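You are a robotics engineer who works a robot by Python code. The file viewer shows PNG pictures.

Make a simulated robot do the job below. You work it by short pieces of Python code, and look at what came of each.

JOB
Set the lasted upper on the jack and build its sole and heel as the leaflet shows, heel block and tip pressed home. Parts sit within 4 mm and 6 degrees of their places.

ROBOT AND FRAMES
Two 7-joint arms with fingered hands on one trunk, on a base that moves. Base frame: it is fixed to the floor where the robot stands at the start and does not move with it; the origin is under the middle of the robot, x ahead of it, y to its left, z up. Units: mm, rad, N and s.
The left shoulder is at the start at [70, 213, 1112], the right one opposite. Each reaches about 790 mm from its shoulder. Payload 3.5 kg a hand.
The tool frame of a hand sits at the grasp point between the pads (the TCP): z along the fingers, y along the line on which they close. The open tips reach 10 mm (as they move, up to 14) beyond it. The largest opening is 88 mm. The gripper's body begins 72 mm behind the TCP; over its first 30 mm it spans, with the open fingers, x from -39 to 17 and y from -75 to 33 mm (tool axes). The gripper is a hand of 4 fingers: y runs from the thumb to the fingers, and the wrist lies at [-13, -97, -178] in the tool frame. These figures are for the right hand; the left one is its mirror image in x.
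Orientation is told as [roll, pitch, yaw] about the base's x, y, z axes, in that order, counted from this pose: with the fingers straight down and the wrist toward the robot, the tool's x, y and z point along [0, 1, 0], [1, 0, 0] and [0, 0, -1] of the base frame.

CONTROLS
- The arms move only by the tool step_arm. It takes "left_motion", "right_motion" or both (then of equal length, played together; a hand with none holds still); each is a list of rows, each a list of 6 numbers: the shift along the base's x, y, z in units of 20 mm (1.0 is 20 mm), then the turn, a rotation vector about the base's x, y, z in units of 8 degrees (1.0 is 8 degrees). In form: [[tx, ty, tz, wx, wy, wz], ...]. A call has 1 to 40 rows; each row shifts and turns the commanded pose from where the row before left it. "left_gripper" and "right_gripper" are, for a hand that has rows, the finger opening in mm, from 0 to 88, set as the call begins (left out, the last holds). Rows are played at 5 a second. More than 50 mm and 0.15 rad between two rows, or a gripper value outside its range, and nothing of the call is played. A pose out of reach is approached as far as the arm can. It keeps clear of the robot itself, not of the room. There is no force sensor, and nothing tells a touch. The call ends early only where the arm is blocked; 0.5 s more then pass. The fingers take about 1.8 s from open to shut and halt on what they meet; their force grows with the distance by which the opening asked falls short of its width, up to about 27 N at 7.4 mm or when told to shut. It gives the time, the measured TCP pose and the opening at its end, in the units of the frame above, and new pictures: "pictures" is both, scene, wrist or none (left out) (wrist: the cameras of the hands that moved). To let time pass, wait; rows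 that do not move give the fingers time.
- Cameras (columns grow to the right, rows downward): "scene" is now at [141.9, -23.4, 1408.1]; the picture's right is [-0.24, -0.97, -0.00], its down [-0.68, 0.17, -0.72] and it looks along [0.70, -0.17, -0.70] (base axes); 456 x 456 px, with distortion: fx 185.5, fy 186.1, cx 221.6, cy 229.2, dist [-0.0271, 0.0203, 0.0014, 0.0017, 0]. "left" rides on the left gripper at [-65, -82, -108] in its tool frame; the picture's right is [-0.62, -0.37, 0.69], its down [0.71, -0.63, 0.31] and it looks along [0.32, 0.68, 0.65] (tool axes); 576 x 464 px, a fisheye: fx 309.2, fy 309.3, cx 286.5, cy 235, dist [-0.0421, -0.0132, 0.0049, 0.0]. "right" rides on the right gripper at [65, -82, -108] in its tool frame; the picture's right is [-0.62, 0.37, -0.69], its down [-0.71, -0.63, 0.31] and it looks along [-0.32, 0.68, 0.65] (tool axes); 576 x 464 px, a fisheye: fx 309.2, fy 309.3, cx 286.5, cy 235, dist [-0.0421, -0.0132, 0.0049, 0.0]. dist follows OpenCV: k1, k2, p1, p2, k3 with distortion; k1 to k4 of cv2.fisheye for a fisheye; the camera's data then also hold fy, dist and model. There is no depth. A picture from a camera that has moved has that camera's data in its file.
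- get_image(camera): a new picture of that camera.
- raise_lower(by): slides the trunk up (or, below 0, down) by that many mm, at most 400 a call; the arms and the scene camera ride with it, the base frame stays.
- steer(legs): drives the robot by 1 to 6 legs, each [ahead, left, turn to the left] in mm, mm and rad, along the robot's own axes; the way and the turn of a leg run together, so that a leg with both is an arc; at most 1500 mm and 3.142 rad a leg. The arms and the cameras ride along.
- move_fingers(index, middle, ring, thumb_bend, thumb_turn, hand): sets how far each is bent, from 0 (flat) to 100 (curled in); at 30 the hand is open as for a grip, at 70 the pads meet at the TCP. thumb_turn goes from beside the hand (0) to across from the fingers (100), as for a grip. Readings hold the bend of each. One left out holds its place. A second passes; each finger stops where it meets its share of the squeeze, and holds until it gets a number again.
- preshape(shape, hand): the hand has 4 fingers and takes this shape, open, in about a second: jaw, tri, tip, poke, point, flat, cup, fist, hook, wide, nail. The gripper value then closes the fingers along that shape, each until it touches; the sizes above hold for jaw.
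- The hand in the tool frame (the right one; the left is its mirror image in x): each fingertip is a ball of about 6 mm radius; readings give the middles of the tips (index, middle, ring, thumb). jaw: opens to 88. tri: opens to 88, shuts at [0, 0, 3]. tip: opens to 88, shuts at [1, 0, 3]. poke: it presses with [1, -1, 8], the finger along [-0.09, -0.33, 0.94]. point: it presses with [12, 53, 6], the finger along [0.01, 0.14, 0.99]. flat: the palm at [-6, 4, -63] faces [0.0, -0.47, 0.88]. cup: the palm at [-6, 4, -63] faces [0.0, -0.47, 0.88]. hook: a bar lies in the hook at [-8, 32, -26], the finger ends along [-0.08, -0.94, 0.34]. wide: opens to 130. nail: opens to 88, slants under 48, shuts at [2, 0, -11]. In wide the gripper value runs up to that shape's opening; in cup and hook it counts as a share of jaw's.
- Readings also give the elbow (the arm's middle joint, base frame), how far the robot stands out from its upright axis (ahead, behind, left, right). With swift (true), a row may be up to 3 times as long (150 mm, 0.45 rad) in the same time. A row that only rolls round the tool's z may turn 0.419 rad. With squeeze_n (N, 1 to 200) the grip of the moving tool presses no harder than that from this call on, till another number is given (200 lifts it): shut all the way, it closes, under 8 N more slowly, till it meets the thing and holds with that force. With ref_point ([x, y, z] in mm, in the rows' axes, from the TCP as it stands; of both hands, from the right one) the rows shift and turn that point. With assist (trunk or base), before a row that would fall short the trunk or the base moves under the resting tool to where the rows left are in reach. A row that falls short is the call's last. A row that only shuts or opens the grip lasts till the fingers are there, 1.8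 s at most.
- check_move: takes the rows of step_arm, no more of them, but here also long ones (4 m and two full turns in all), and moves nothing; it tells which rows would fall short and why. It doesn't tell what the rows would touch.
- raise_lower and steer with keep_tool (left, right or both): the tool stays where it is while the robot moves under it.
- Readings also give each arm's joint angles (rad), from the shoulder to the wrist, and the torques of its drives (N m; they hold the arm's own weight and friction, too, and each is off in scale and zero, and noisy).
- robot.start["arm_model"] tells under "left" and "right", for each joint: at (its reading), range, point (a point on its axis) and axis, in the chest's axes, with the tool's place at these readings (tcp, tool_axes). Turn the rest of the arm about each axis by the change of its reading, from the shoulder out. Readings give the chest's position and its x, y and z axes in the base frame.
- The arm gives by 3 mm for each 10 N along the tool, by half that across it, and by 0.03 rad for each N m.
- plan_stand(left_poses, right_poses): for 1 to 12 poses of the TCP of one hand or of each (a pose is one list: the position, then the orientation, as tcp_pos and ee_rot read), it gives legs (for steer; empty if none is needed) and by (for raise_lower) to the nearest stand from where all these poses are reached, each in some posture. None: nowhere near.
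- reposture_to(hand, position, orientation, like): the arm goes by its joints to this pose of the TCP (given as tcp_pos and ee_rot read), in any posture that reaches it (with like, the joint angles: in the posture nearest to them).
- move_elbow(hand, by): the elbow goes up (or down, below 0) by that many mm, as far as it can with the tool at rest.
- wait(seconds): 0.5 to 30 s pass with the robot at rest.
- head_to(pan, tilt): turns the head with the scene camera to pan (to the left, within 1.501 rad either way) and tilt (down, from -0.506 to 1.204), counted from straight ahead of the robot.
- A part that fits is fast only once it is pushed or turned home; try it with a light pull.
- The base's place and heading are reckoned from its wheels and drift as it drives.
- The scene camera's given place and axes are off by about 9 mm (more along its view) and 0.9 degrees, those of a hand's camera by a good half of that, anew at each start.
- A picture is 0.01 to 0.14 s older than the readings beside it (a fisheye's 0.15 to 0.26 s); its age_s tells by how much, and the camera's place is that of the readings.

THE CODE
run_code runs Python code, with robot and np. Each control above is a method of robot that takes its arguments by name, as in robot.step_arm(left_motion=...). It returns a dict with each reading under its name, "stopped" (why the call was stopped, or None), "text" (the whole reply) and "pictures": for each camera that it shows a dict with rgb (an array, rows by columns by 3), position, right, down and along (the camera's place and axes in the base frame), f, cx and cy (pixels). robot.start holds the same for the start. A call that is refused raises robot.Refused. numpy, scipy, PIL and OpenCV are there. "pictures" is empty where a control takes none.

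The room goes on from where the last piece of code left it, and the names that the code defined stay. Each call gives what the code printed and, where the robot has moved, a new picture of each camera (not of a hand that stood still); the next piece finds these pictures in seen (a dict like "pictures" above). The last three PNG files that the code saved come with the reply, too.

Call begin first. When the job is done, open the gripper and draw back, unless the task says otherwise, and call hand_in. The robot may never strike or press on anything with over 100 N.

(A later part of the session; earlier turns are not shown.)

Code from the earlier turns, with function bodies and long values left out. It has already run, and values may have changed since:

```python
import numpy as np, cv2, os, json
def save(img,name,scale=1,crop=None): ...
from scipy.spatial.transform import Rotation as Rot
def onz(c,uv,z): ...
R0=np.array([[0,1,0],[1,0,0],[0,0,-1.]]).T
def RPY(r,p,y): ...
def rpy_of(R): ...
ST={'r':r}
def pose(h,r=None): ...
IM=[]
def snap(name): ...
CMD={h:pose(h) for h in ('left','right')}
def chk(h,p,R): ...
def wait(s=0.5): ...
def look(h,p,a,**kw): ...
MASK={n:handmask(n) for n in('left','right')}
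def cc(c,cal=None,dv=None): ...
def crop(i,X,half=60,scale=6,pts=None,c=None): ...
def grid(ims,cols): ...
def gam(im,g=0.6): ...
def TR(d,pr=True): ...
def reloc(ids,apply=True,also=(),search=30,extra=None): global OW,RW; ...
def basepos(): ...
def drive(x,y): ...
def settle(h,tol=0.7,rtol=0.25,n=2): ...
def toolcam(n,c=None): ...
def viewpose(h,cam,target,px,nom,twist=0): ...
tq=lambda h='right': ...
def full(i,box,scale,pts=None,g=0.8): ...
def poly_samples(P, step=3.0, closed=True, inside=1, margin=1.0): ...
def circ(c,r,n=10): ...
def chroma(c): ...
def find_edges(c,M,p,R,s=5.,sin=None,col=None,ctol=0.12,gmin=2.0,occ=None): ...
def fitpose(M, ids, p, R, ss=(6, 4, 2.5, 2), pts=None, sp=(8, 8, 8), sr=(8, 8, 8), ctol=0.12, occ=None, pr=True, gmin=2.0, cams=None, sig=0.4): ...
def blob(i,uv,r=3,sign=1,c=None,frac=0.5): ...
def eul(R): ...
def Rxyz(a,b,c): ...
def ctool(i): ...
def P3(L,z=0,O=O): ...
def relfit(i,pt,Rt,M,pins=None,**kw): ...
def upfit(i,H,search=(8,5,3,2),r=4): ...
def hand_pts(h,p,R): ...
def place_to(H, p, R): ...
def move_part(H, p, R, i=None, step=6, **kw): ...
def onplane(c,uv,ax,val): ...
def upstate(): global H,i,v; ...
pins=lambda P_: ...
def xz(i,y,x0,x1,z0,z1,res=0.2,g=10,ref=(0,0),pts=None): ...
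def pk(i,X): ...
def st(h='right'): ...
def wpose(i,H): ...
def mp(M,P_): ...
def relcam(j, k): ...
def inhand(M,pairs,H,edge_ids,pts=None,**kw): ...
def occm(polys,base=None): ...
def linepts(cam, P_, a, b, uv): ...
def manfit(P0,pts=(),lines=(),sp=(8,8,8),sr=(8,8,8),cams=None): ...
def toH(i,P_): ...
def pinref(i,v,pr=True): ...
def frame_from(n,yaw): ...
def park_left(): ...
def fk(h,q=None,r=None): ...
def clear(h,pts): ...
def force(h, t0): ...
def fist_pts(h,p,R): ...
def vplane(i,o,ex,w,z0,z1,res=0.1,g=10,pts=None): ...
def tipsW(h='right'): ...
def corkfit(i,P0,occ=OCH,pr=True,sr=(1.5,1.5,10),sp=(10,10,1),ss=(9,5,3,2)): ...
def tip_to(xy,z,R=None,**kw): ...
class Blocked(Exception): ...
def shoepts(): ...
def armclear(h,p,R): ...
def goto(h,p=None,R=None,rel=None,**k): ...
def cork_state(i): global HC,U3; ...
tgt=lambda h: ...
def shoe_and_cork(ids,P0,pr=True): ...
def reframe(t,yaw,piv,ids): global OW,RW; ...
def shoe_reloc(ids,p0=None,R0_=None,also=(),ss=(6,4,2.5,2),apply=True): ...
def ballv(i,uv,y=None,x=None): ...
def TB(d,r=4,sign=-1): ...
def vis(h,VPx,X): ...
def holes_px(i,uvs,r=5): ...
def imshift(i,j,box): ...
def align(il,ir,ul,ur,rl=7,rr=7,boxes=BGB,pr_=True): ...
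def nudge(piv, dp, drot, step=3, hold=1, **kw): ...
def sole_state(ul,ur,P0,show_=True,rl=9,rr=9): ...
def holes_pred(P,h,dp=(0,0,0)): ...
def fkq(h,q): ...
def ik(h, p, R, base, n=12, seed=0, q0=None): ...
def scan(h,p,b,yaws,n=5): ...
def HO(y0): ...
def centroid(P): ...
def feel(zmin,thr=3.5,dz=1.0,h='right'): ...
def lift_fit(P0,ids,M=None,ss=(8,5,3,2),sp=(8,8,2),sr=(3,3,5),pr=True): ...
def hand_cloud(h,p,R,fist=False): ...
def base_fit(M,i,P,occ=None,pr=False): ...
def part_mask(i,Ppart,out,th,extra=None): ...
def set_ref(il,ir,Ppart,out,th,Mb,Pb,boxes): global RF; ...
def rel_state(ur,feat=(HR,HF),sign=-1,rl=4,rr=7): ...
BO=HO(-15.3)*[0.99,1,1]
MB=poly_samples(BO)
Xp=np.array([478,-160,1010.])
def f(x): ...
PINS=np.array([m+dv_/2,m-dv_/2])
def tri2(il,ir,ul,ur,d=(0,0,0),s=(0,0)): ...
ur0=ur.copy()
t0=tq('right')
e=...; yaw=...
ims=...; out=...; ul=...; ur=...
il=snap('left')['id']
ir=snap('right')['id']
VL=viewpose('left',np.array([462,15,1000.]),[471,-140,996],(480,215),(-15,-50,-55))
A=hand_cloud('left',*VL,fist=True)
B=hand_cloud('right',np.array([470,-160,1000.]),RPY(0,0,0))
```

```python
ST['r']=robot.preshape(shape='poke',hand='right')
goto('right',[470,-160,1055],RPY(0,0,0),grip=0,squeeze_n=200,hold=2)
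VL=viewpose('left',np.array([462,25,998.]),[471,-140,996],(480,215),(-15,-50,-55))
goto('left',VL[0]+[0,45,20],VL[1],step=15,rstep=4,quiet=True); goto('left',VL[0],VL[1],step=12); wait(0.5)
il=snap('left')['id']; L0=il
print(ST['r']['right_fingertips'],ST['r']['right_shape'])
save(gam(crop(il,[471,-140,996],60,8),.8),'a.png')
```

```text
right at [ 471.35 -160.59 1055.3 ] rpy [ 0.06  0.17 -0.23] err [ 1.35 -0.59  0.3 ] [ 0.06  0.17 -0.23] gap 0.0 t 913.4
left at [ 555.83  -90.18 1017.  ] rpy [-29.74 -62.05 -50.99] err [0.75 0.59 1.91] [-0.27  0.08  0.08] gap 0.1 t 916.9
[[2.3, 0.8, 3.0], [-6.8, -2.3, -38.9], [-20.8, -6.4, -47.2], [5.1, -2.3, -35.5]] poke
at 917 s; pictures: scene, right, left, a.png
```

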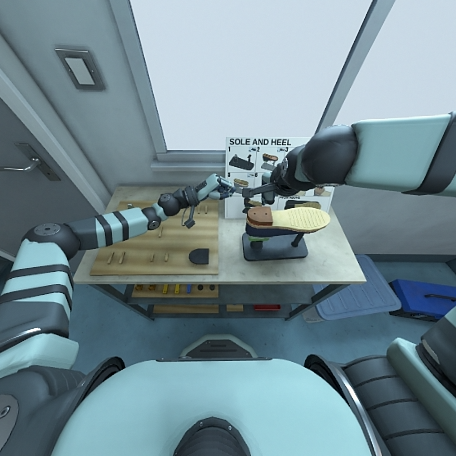

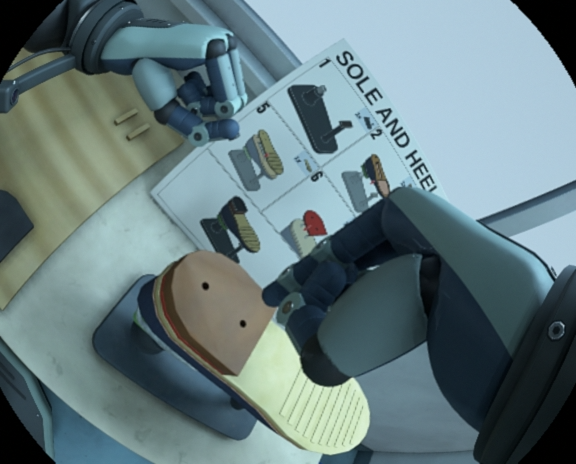

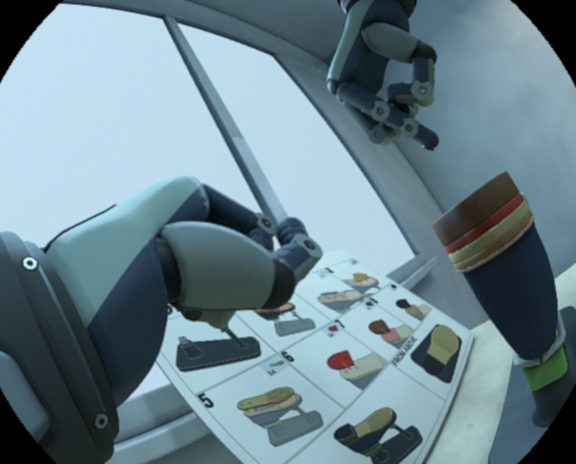

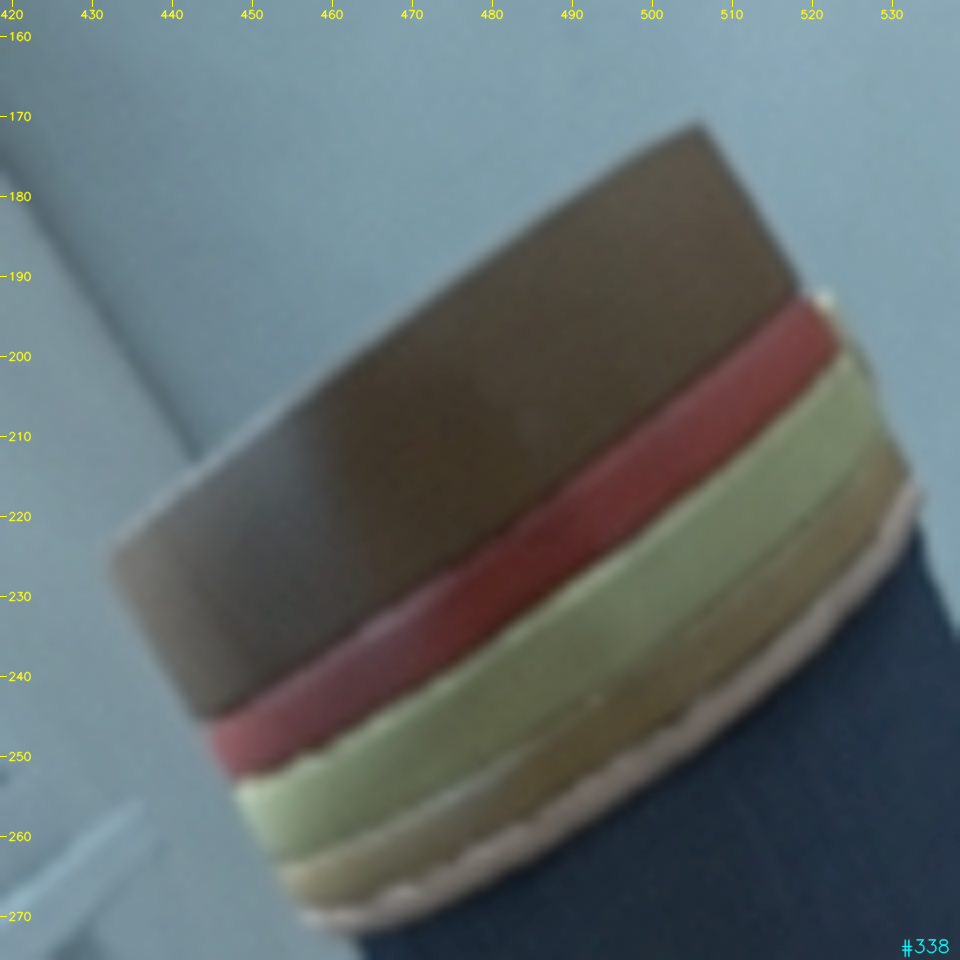

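```python
def press(xy,z0,Fmax=35,dz=2.0,zmin=None,tag=''):
    tip_to(xy,z0+12,RPY(0,0,0),step=10,hold=1,quiet=True); tip_to(xy,z0+3,step=3,hold=1); t0=tq('right'); log=[]; zmin=z0-25 if zmin is None else zmin; pics=[]
    while CMD['right'][0][2]>zmin:
        goto('right',rel=[0,0,-dz],step=dz,hold=1,quiet=True); F=force('right',t0); pm=pose('right')[0]
        print('%.1f'%CMD['right'][0][2],pm,F.round(1),ST['r']['right_bend'][0],ST['r']['right_fingertips'][0])
        if F[2]>Fmax or CMD['right'][0][2]<pm[2]-16 or np.hypot(*F[:2])>15: break
    return t0
t0=press(PINS.mean(0)[:2]+[0,-1],1017.5,Fmax=18)
il=snap('left')['id']
save(grid([gam(crop(i,[471,-140,1005],85,4.5),.8) for i in (L0,il)],2),'a.png')
```

```text
right at [ 470.44 -162.87 1019.4 ] rpy [ 0.06  0.17 -0.23] err [ 1.02 -1.02 -1.1 ] [ 0.06  0.17 -0.23] gap 0.0 t 919.7
1018.5 [ 469.69 -161.93 1019.6 ] [-0.4 -0.1 -0. ] 71.0 [2.3, 0.8, 3.0]
1016.5 [ 470.2  -161.91 1019.1 ] [-0.2 -0.8  4.2] 71.0 [1.5, -0.2, 2.8]
1014.5 [ 470.41 -162.46 1017.8 ] [ 1.4 -0.9  6.8] 71.0 [1.9, -1.1, 1.8]
1012.5 [ 470.13 -162.31 1017.8 ] [ 2.8 -0.7  8.1] 71.0 [1.9, -1.1, 1.8]
1010.5 [ 470.13 -162.31 1017.5 ] [ 3.  -1.3 10.9] 71.0 [1.9, -1.1, 1.8]
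1008.5 [ 470.53 -162.38 1017.4 ] [ 5.2 -1.5 14. ] 71.0 [1.8, -2.6, 1.9]
1006.5 [ 470.53 -162.38 1017.3 ] [ 2.6 -2.2 18. ] 71.0 [1.8, -2.6, 1.9]
1004.5 [ 470.88 -161.52 1018.1 ] [ 3.2 -2.5 21.7] 71.0 [1.8, -2.6, 1.9]
at 925 s; pictures: scene, right, a.png
```

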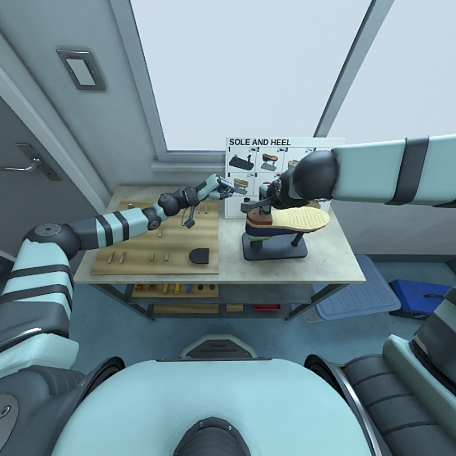

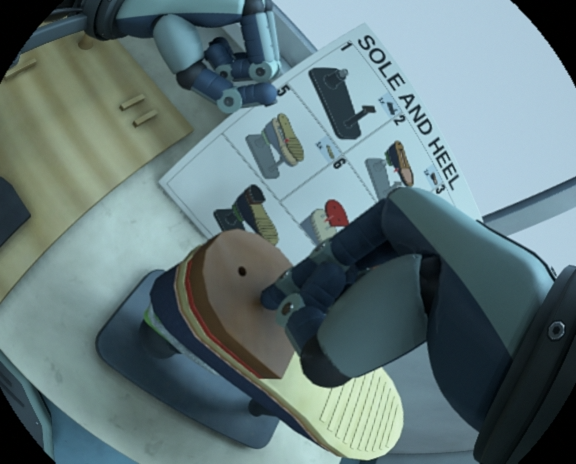

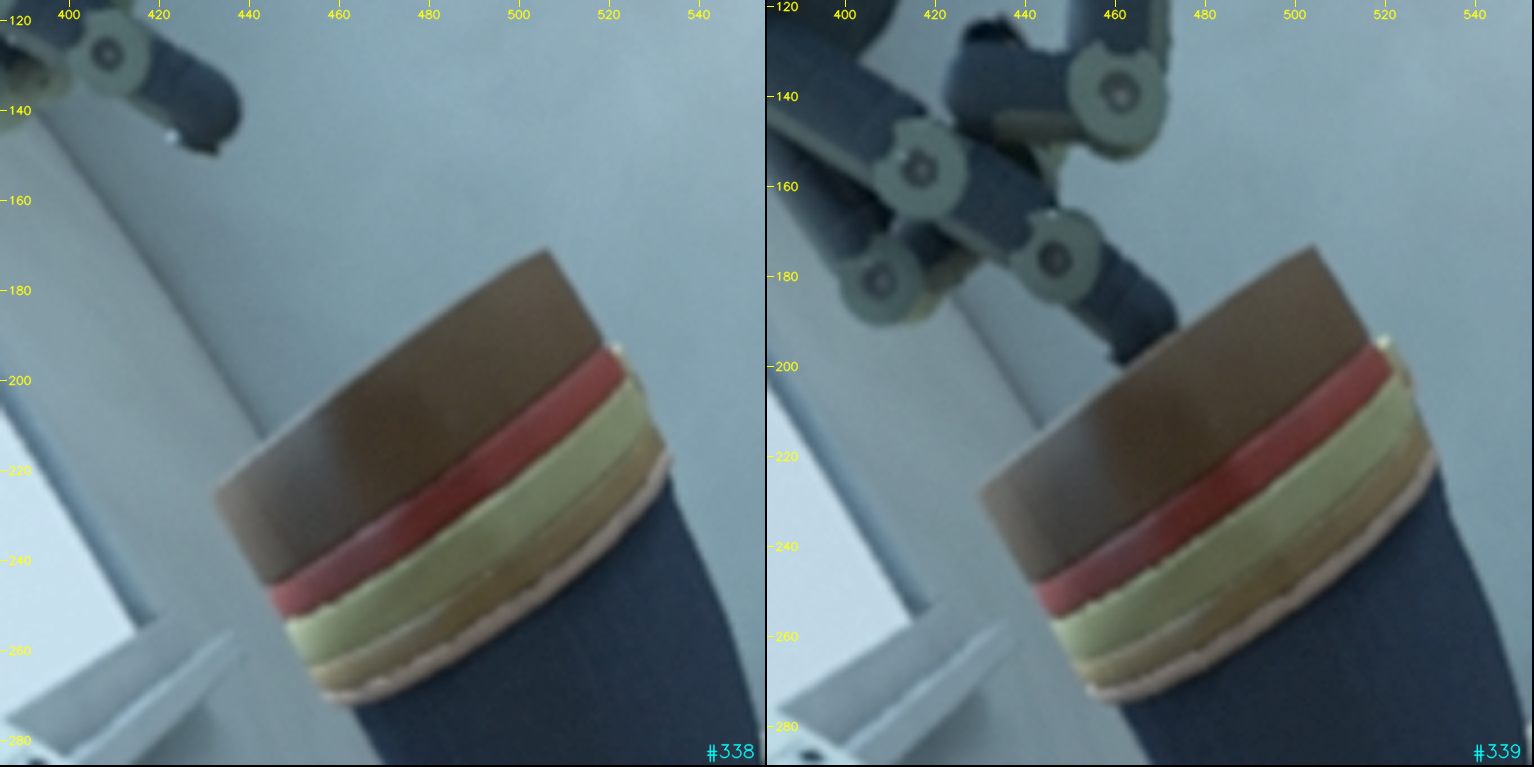

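```python
wait(1.0); print(force('right',t0))
goto('right',rel=[0,0,16],step=4,quiet=True); goto('right',[470.5,-160,1050],step=10,hold=1)
ST['r']=robot.preshape(shape='tri',hand='right')
Rg=RPY(0,-0.8,-1.6)
goto('right',[470.3,-160,1035],Rg,grip=74,hold=4,squeeze_n=8)
goto('right',[470.3,-160,1006],step=5,hold=1)
goto('right',grip=50,hold=8); wait(0.5)
ia=snap('left')['id']; t0=tq('right'); print(ST['r']['right_finger_gap'])
ims=[gam(crop(ia,[471,-140,1000],70,4),.8)]
for k in range(2):
    goto('right',rel=[0,0,1.5],step=1.5,hold=1,quiet=True); wait(0.5); ib=snap('left')['id']
    print(pose('right')[0],CMD['right'][0],force('right',t0),'block',imshift(ia,ib,(455,195,500,215)),'sole',imshift(ia,ib,(460,230,520,265)))
    ims.append(gam(crop(ib,[471,-140,1000],70,4),.8))
save(grid(ims,3),'a.png')
```

```text
[ 2.46 -2.23 21.27]
right at [ 471.32 -161.3  1048.8 ] rpy [ 0.    0.17 -0.12] err [ 0.82 -1.3  -1.2 ] [ 0.    0.17 -0.12] gap 0.0 t 927.9
right at [ 471.46 -160.51 1035.2 ] rpy [-0.06 -0.8  -1.55] err [ 1.16 -0.51  0.2 ] [-0.06 -0.    0.05] gap 74.2 t 930.0
right at [ 471.31 -159.06 1006.6 ] rpy [-0.06 -0.8  -1.55] err [1.01 0.94 0.6 ] [-0.06 -0.    0.05] gap 74.2 t 931.5
right at [ 471.29 -159.16 1006.8 ] rpy [-0.06 -0.8  -1.55] err [0.99 0.84 0.8 ] [-0.06 -0.    0.05] gap 53.5 t 934.3
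53.5
[ 471.04 -160.03 1006.1 ] [ 470.3 -160.  1007.5] [-0.96 -0.01 -1.86] block [-0.09  0.05] sole [-0.16  0.03]
[ 470.94 -160.01 1008.  ] [ 470.3 -160.  1009. ] [-0.94  0.03 -4.06] block [-1.06 -0.34] sole [-1.   -0.41]
at 937 s; pictures: scene, right, a.png
```

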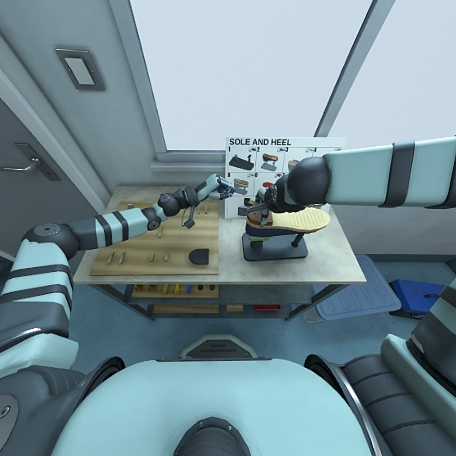

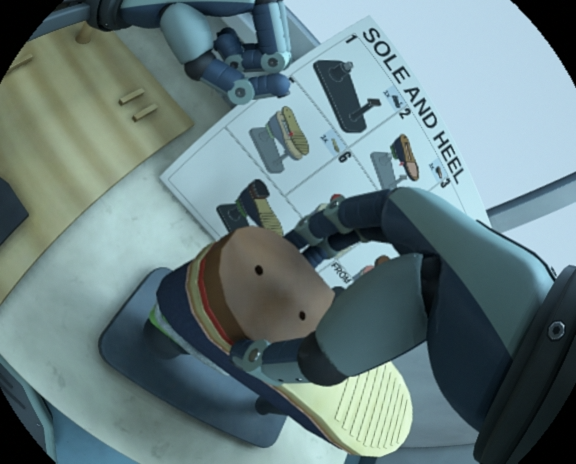

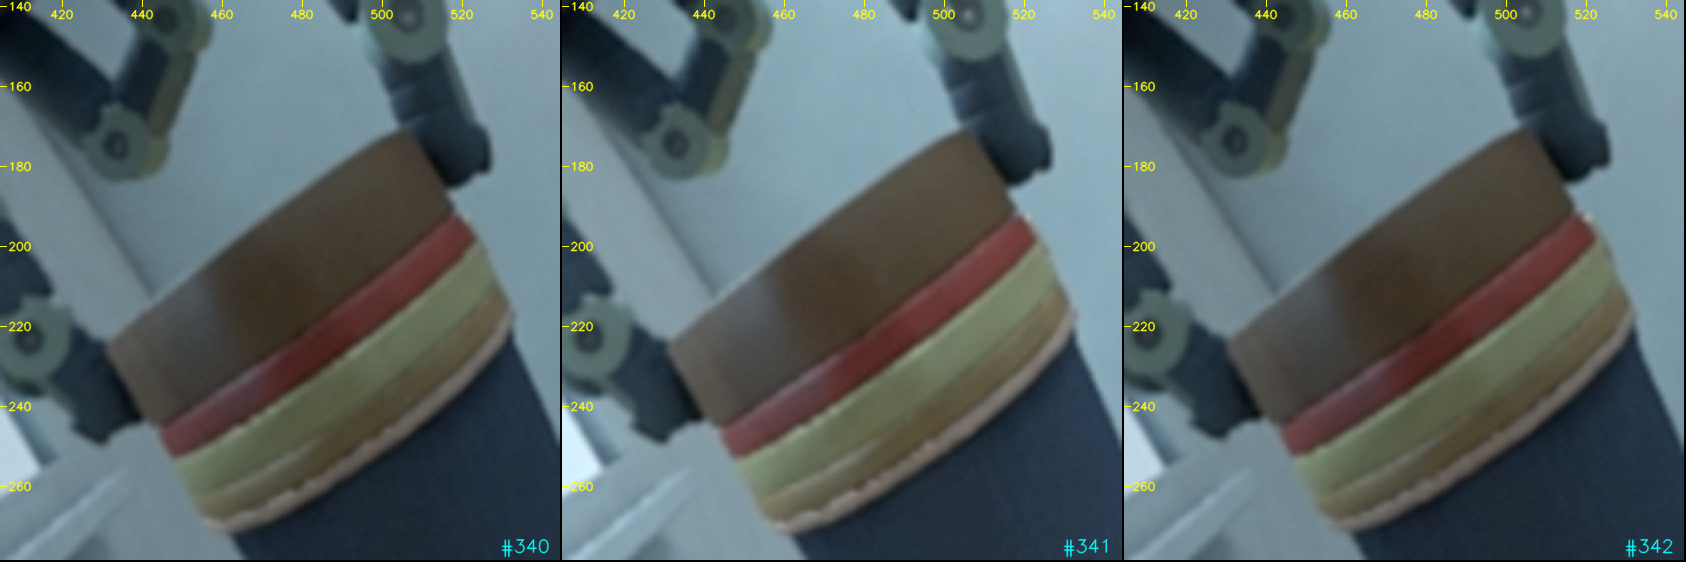

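```python
goto('right',rel=[0,0,-3.5],step=1.5,hold=1); print(force('right',t0))
goto('right',grip=76,hold=6)
goto('right',rel=[0,0,50],step=8,hold=1); wait(0.5)
ib=snap('left')['id']; print('shoe shift since before the press',imshift(L0,ib,(455,195,520,265)),'bg',imshift(L0,ib,(330,270,440,440)))
goto('left',rel=[0,60,40],step=15,quiet=True); park_left()
r=drive(0,150)
ids=[]
goto('right',[440,20,1040],RPY(0,0,0),quiet=True)
for p,a in (([440,-10,930],(0,0,0)),([440,20,900],(0,0,0))):
    try: i=look('right',p,a,quiet=True)
    except Blocked as ex: print(ex); i=None
    ids.append(i)
print(ids)
save(grid([gam(crop(i,[428,34,835],75,5),.55) for i in ids if i is not None],3),'a.png')
```

```text
right at [ 470.52 -159.53 1006.5 ] rpy [ 0.06 -0.8  -1.66] err [0.22 0.47 1.  ] [ 0.06 -0.   -0.06] gap 54.9 t 937.8
[ 1.25 -0.04  2.92]
right at [ 470.35 -159.3  1005.7 ] rpy [-0.06 -0.74 -1.6 ] err [0.05 0.7  0.2 ] [-0.06  0.06 -0.01] gap 77.2 t 940.3
right at [ 471.02 -160.13 1055.6 ] rpy [-0.06 -0.74 -1.6 ] err [ 0.72 -0.13  0.1 ] [-0.06  0.06 -0.01] gap 77.2 t 942.1
shoe shift since before the press [-1.58 -0.  ] bg [-0.31 -0.26]
base [  2.56 154.31  -0.02] stopped None
[344, 345]
at 957 s; pictures: scene, right, left
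```

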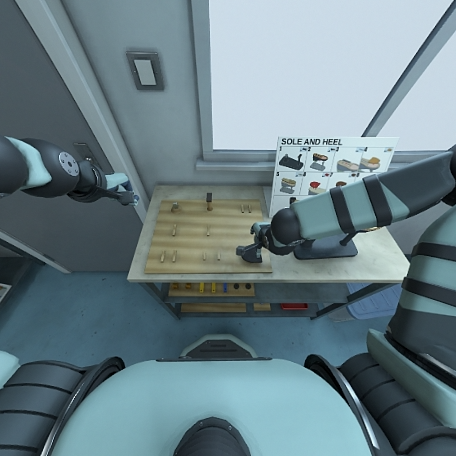

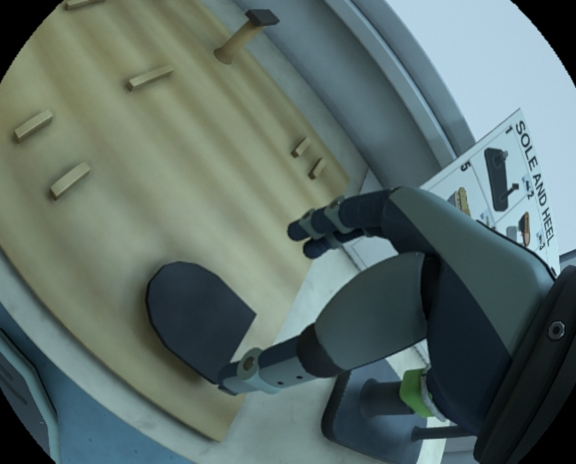

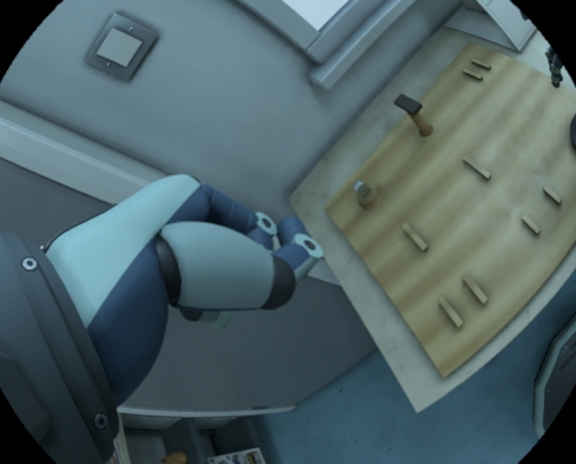

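```python
VK=viewpose('left',np.array([430,215,885.]),[428,34,835],(480,200),(-14,-55,-50))
A=hand_cloud('left',*VK,fist=True); print(VK[0],rpy_of(VK[1]),'xmax',A[:,0].max(),'low',A[np.argsort(A[:,2])[:3]].round(),chk('left',VK[0]+[0,0,0],VK[1])[:50])
B=hand_cloud('right',np.array([428,34,840.]),RPY(0,0,0)); print(np.linalg.norm(A[:,None]-B[None],axis=2).min())
save(grid([gam(crop(i,[428,34,835],75,5),.55) for i in ids],2),'b.png')
```

```text
[518.51  95.87 866.73] [-14.48 -47.19 -65.89] xmax 564.9912235053167 low [[543. 140. 834.]
 [513. 132. 840.]
 [485. 126. 845.]] every row is in reach
left fingertips at the last 
26.580448014162787
at 957 s; pictures: scene, b.png
```

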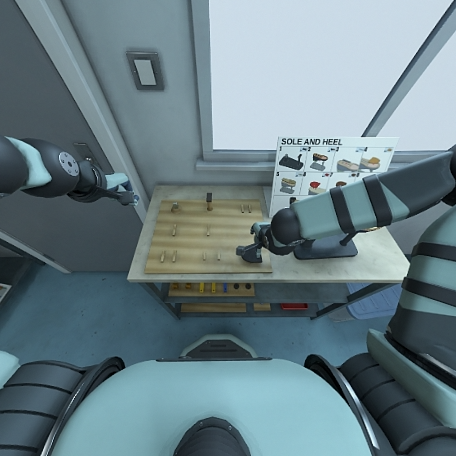

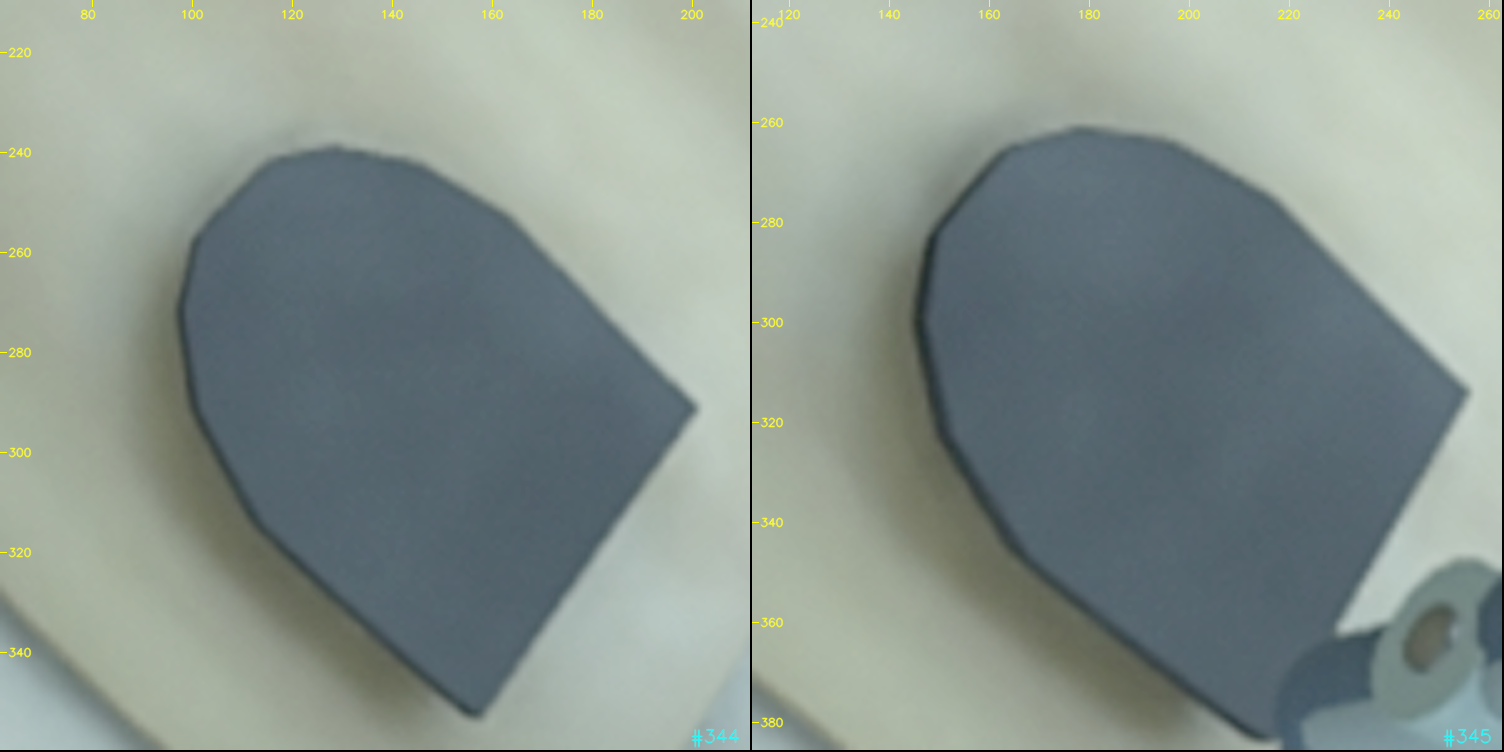

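```python
VK=viewpose('left',np.array([430,240,903.]),[428,34,835],(480,200),(-14,-55,-50))
A=hand_cloud('left',*VK,fist=True); print(VK[0],rpy_of(VK[1]),'low',A[:,2].min())
goto('left',VK[0]+[-20,50,90],VK[1],quiet=True); goto('left',VK[0],VK[1],step=15); wait(0.5)
il=snap('left')['id']; ir=snap('right')['id']
cA=TR({344:(201,291),345:(256,314)}); cB=onz(cc(344),(157.5,352.5),cA[2]); print(cB)
d=cA-cB; yw=np.arctan2(d[1],d[0]); R_=Rot.from_rotvec([0,0,yw]).as_matrix(); p_=(cA+cB)/2+R_@[0,15,0]
PT=fitpose(MB,[344,345,ir],p_,R_,ss=(5,3,2),sp=(3,3,3),sr=(4,4,3),occ={j:MASK[IM[j]['name']] for j in (344,345,ir)},ctol=0.15)
Wt=PT[0]+BO@PT[1].T
save(grid([gam(crop(il,[428,34,835],60,7,pts=Wt),.55),gam(crop(ir,[428,34,835],80,5.25,pts=Wt),.55)],2),'a.png')
```

```text
[518.77 122.23 878.33] [-13.31 -44.46 -66.53] low 848.0530449383242
left at [520.99 122.29 877.7 ] rpy [-13.52 -44.4  -66.46] err [ 2.21  0.06 -0.63] [-0.01  0.16 -0.08] gap 0.1 t 963.2
[454.66  -2.34 844.6 ] [0.7, 0.7]
[399.75  -1.37 844.6 ]
fit p [429.07  10.48 839.71] rot [ 0.61 -0.38 -0.7 ] sd [0.12 0.09 0.27 0.32 0.29 0.19] {344: (70, 0.72), 345: (65, 0.16), 347: (66, 1.49)}
at 964 s; pictures: scene, left, a.png
```

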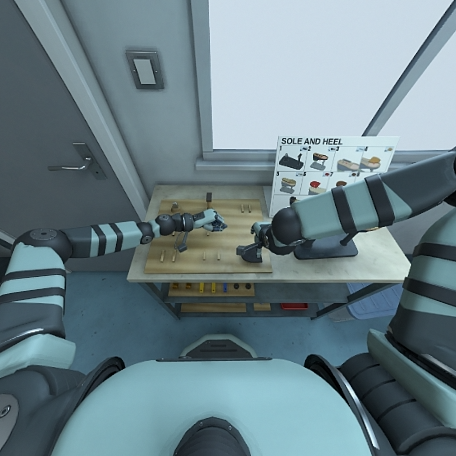

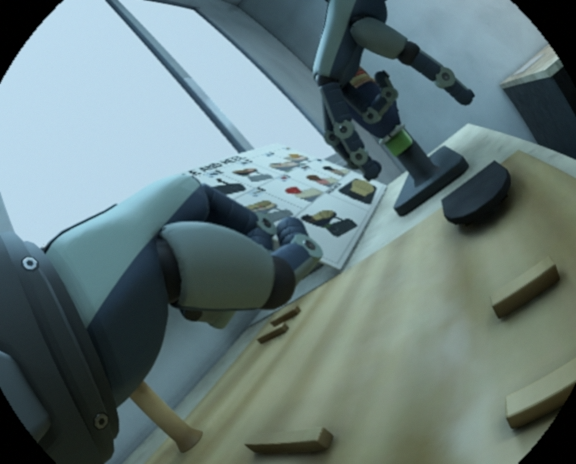

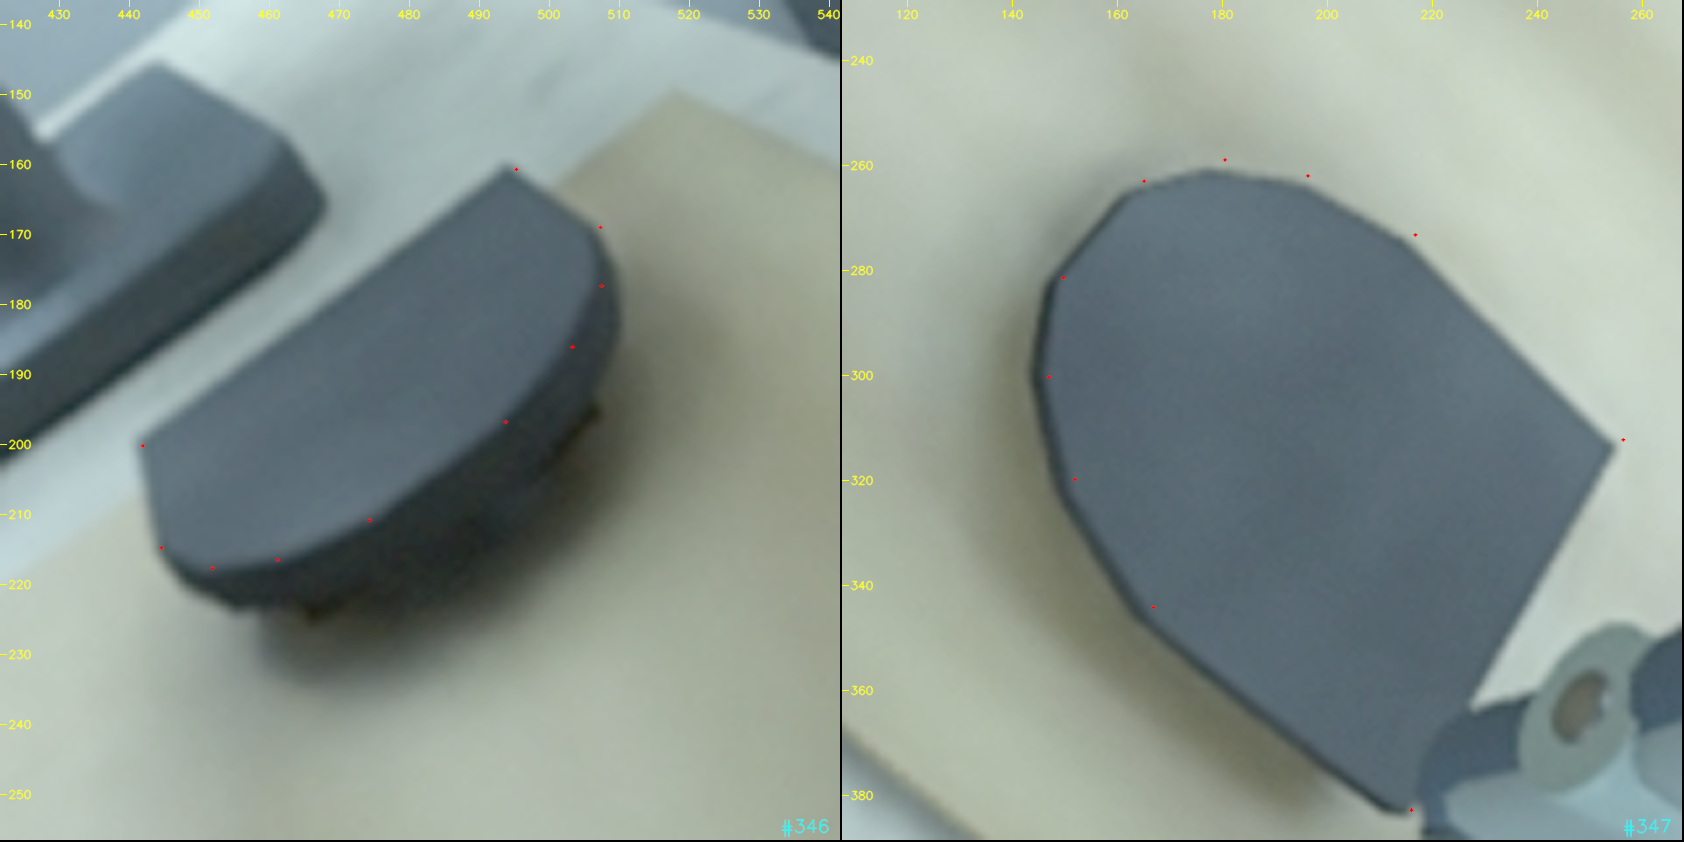

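```python
PT=fitpose(MB,[il,ir],*PT,ss=(4,3,2),sp=(3,3,3),sr=(2,2,3),occ={j:MASK[IM[j]['name']] for j in (il,ir)},ctol=0.15)
g=PT[0]+PT[1]@[0.4,14.5,0]; print(g); yw=eul(PT[1])[2]
Rg=RPY(0,-0.8,yw)
goto('right',[g[0],g[1]+1,875],Rg,grip=74,hold=1)
goto('right',[g[0],g[1]+1,852],step=6,hold=1); wait(0.5)
ia=snap('right')['id']; P=lift_fit(PT,[ia],M=MB,sp=(3,3,1),sr=(1,1,3),ss=(5,3,2)); H=toH(ia,P); v=R0@(H[0]+H[1]@[0,14.5,0]); print('grip point from TCP',v,eul(R0@H[1]))
p,R=CMD['right']; dd=R@R0@(v-[-0.4,0,0])
goto('right',[p[0]+dd[0],p[1]+dd[1],843],step=3,hold=1)
log=feel(834,thr=2.5); zc=log[-1][1]; p,R=CMD['right']
goto('right',[p[0],p[1],zc+1.5],step=2,hold=1); wait(0.5)
il=snap('left')['id']; ir=snap('right')['id']
save(grid([gam(crop(il,[428,28,835],65,6.5),.55),gam(full(ir,(170,200,370,400),4.2),.55)],2),'a.png')
```

```text
fit p [427.73  10.83 840.47] rot [ 0.1   1.15 -1.21] sd [0.07 0.08 0.09 0.11 0.18 0.2 ] {346: (46, 0.36), 347: (65, 0.16)}
[428.43  25.32 840.49]
right at [426.92  27.26 874.1 ] rpy [-0.06 -0.74 -1.09] err [-1.51  0.94 -0.9 ] [-0.06  0.06  0.12] gap 76.0 t 964.4
right at [427.63  27.85 851.3 ] rpy [-0.06 -0.74 -1.09] err [-0.8   1.53 -0.7 ] [-0.06  0.06  0.12] gap 74.2 t 965.6
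fit p [427.32  11.39 841.16] rot [ 0.34  0.64 -0.71] sd [0.36 0.21 0.57 0.26 0.41 0.36] {348: (47, 0.08)}
grip point from TCP [  1.21  -1.21 -11.48] [0.45 1.4  0.35]
right at [429.25  26.04 842.2 ] rpy [-0.06 -0.74 -1.03] err [-0.93  0.97 -0.8 ] [-0.06  0.06  0.17] gap 74.2 t 967.2
[[842.0, 842.3, -1.0], [841.0, 841.1, -0.3], [840.0, 840.1, -1.6], [839.0, 838.3, -2.2], [838.0, 837.5, 0.0], [837.0, 837.4, -0.4], [836.0, 837.7, 2.1], [835.0, 838.7, 7.7]]
right at [428.31  27.63 839.1 ] rpy [-0.06 -0.8  -0.97] err [-1.87  2.56 -1.1 ] [-0.06 -0.    0.23] gap 76.6 t 974.0
at 975 s; pictures: scene, right, a.png
```

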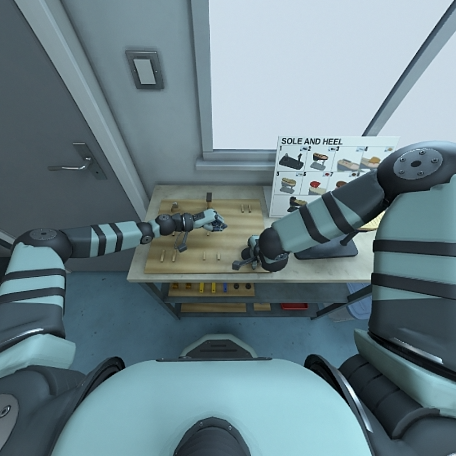

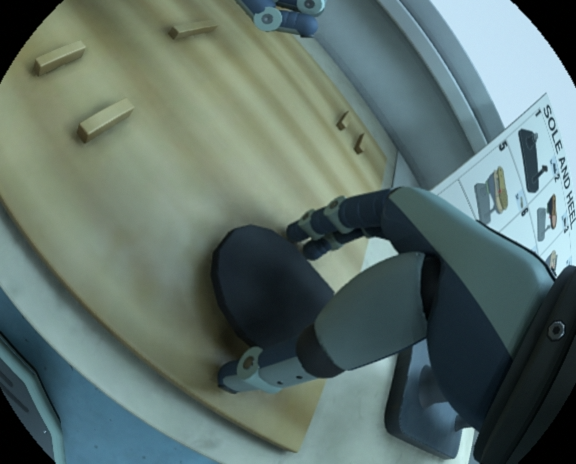

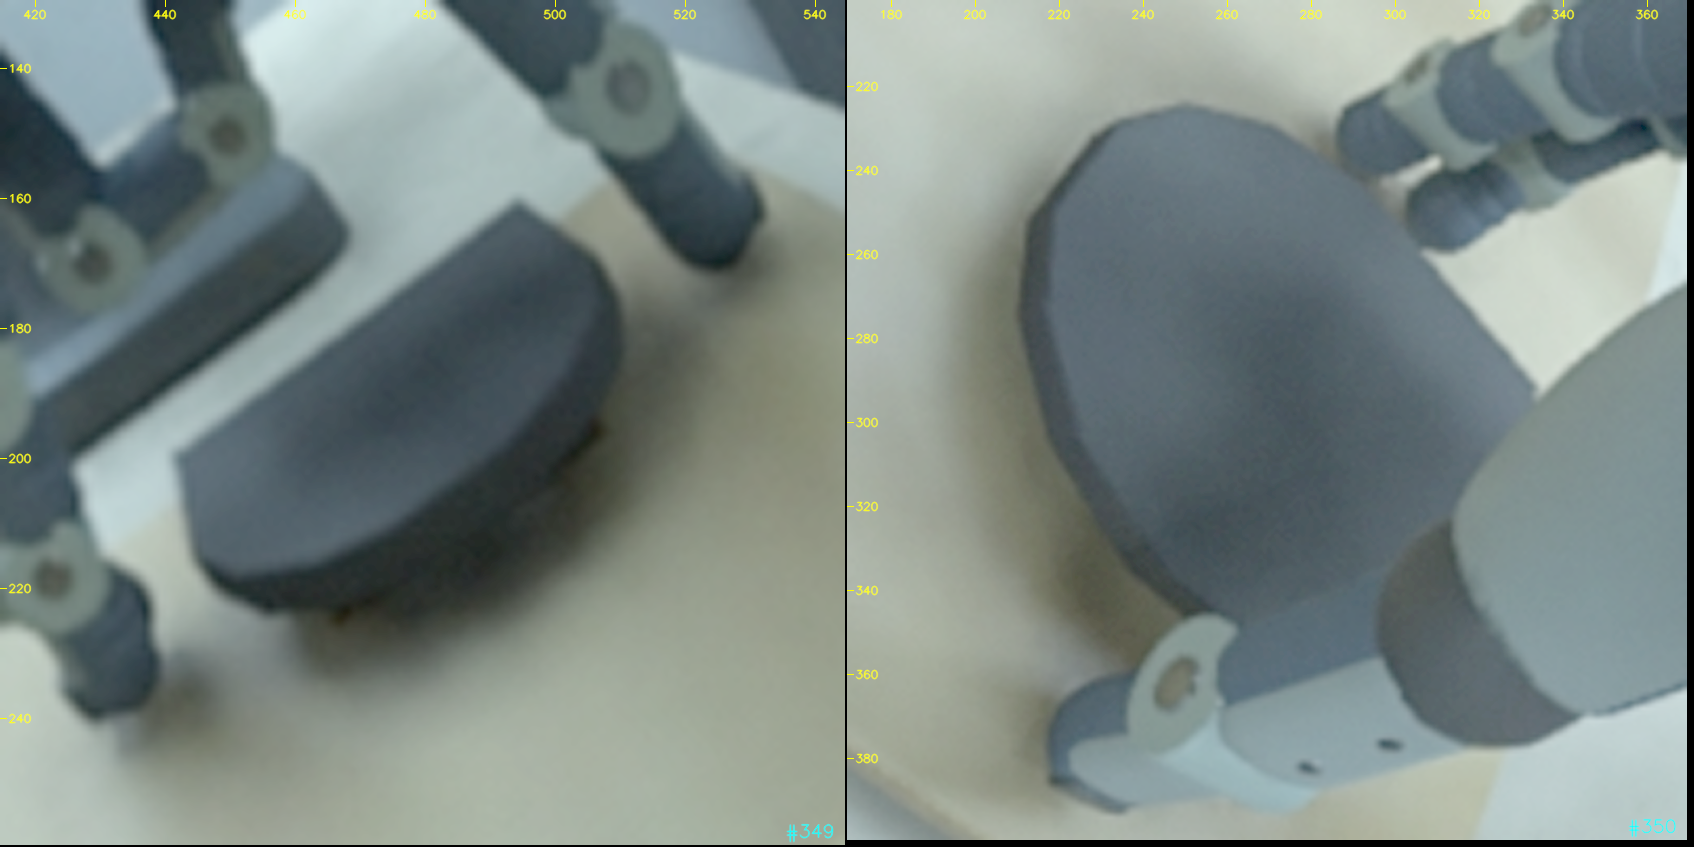

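```python
goto('right',CMD['right'][0]+[0.5,-1.5,1.3],RPY(0,-0.3,yw),step=2,hold=1)
goto('right',grip=52,hold=8,squeeze_n=5); wait(1.0)
print(ST['r']['right_fingertips'],ST['r']['right_finger_gap'],ST['r']['right_bend'])
ib=snap('right')['id']; il=snap('left')['id']
P9=fitpose(MB,[il,ib],*PT,ss=(4,3,2),sp=(3,3,3),sr=(2,2,3),occ={j:MASK[IM[j]['name']] for j in (il,ib)},ctol=0.15); H=toH(ib,P9); print('in hand',R0@H[0],eul(R0@H[1]))
goto('right',rel=[0,0,20],step=3,hold=1); wait(0.5)
ir=snap('right')['id']; il2=snap('left')['id']
P=lift_fit(wpose(ir,H),[ir],M=MB,sp=(2,2,2),sr=(3,3,3),ss=(4,3,2),pr=False); H2=toH(ir,P); print('in hand',R0@H2[0],eul(R0@H2[1]),ST['r']['right_finger_gap'])
save(grid([gam(crop(il2,[428,28,848],65,6.5),.55),gam(full(ir,(170,200,370,400),4.2,pts=wpose(ir,H)[0]+BO@wpose(ir,H)[1].T),.55)],2),'a.png')
```

```text
right at [431.23  23.46 841.  ] rpy [ 0.   -0.23 -1.09] err [ 0.56 -0.11 -0.5 ] [0.   0.07 0.12] gap 76.4 t 975.3
right at [431.41  23.33 841.  ] rpy [ 0.   -0.29 -1.09] err [ 0.74 -0.24 -0.5 ] [0.   0.01 0.12] gap 55.4 t 977.9
[[8.1, 32.5, 4.1], [-7.2, 33.2, 4.2], [-20.7, -5.3, -52.7], [-0.4, -34.9, 2.6]] 55.4 [46.0, 46.0, 100.0, 44.0, 99.0]
fit p [429.78  10.38 840.52] rot [-0.34  0.09  0.29] sd [0.08 0.08 0.06 0.11 0.18 0.25] {352: (70, 0.22), 351: (42, 0.76)}
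in hand [  0.34 -12.63  -1.01] [-0.11  0.45  1.31]
right at [429.33  23.59 862.4 ] rpy [-0.   -0.23 -1.15] err [-1.35  0.02  0.9 ] [0.   0.07 0.06] gap 55.4 t 980.6
in hand [ -1.49 -12.22  -0.05] [0.37 1.85 0.21] 55.4
at 981 s; pictures: scene, right, a.png
```

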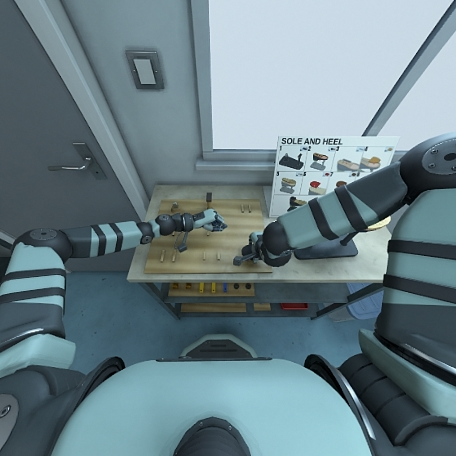

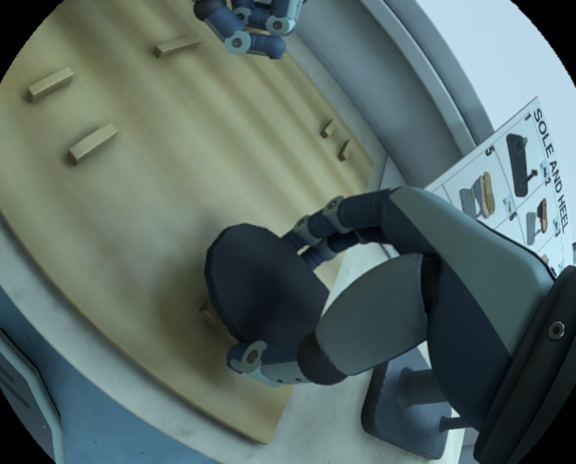

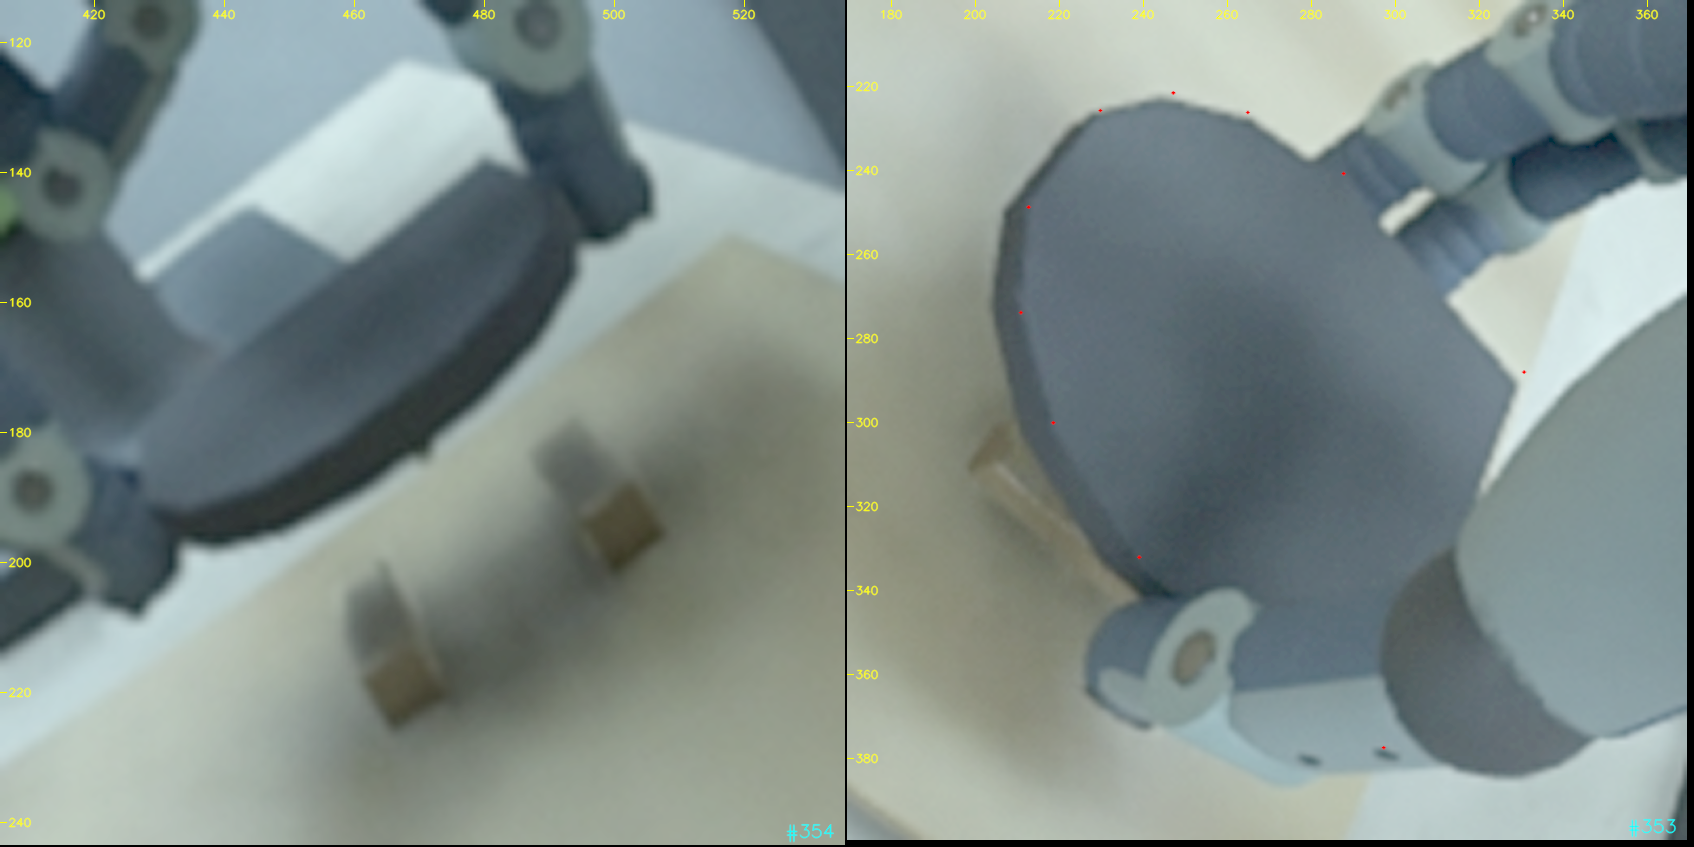

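```python
TB_=(200,215,300,330)
print(imshift(ib,ir,(203,240,222,320)),imshift(ib,ir,(215,215,280,245)))
goto('right',[430,45,905],step=8,hold=1); wait(0.5); ra=snap('right')['id']; la=snap('left')['id']
goto('right',[430,50,955],step=8,hold=1); wait(0.5); rb_=snap('right')['id']; lb=snap('left')['id']
for j in (ib,ir,ra,rb_):
    P=lift_fit(wpose(j,H2),[j],M=MB,sp=(2,2,1),sr=(1,1,3),ss=(4,3,2),pr=False); Hj=toH(j,P); print(j,'in hand',R0@Hj[0],eul(R0@Hj[1]))
save(grid([gam(crop(la,[430,45,900],60,7),.55),gam(crop(lb,[430,50,950],60,7),.55)],2),'a.png')
```

```text
[0.64 0.51] [-0.25  0.52]
right at [429.83  46.24 904.6 ] rpy [ 0.   -0.29 -1.15] err [-0.17  1.24 -0.4 ] [0.   0.01 0.06] gap 55.4 t 983.1
right at [428.36  51.17 955.1 ] rpy [ 0.   -0.29 -1.09] err [-1.64  1.17  0.1 ] [0.   0.01 0.12] gap 55.3 t 985.5
351 in hand [ -1.59 -12.17   0.18] [0.18 1.76 0.12]
353 in hand [ -1.72 -12.15   0.25] [0.32 2.04 0.16]
355 in hand [ -1.58 -12.27   0.39] [-0.55  1.75  0.99]
357 in hand [ -1.68 -12.27   0.5 ] [-0.51  1.69  0.96]
at 986 s; pictures: scene, right, a.png
```

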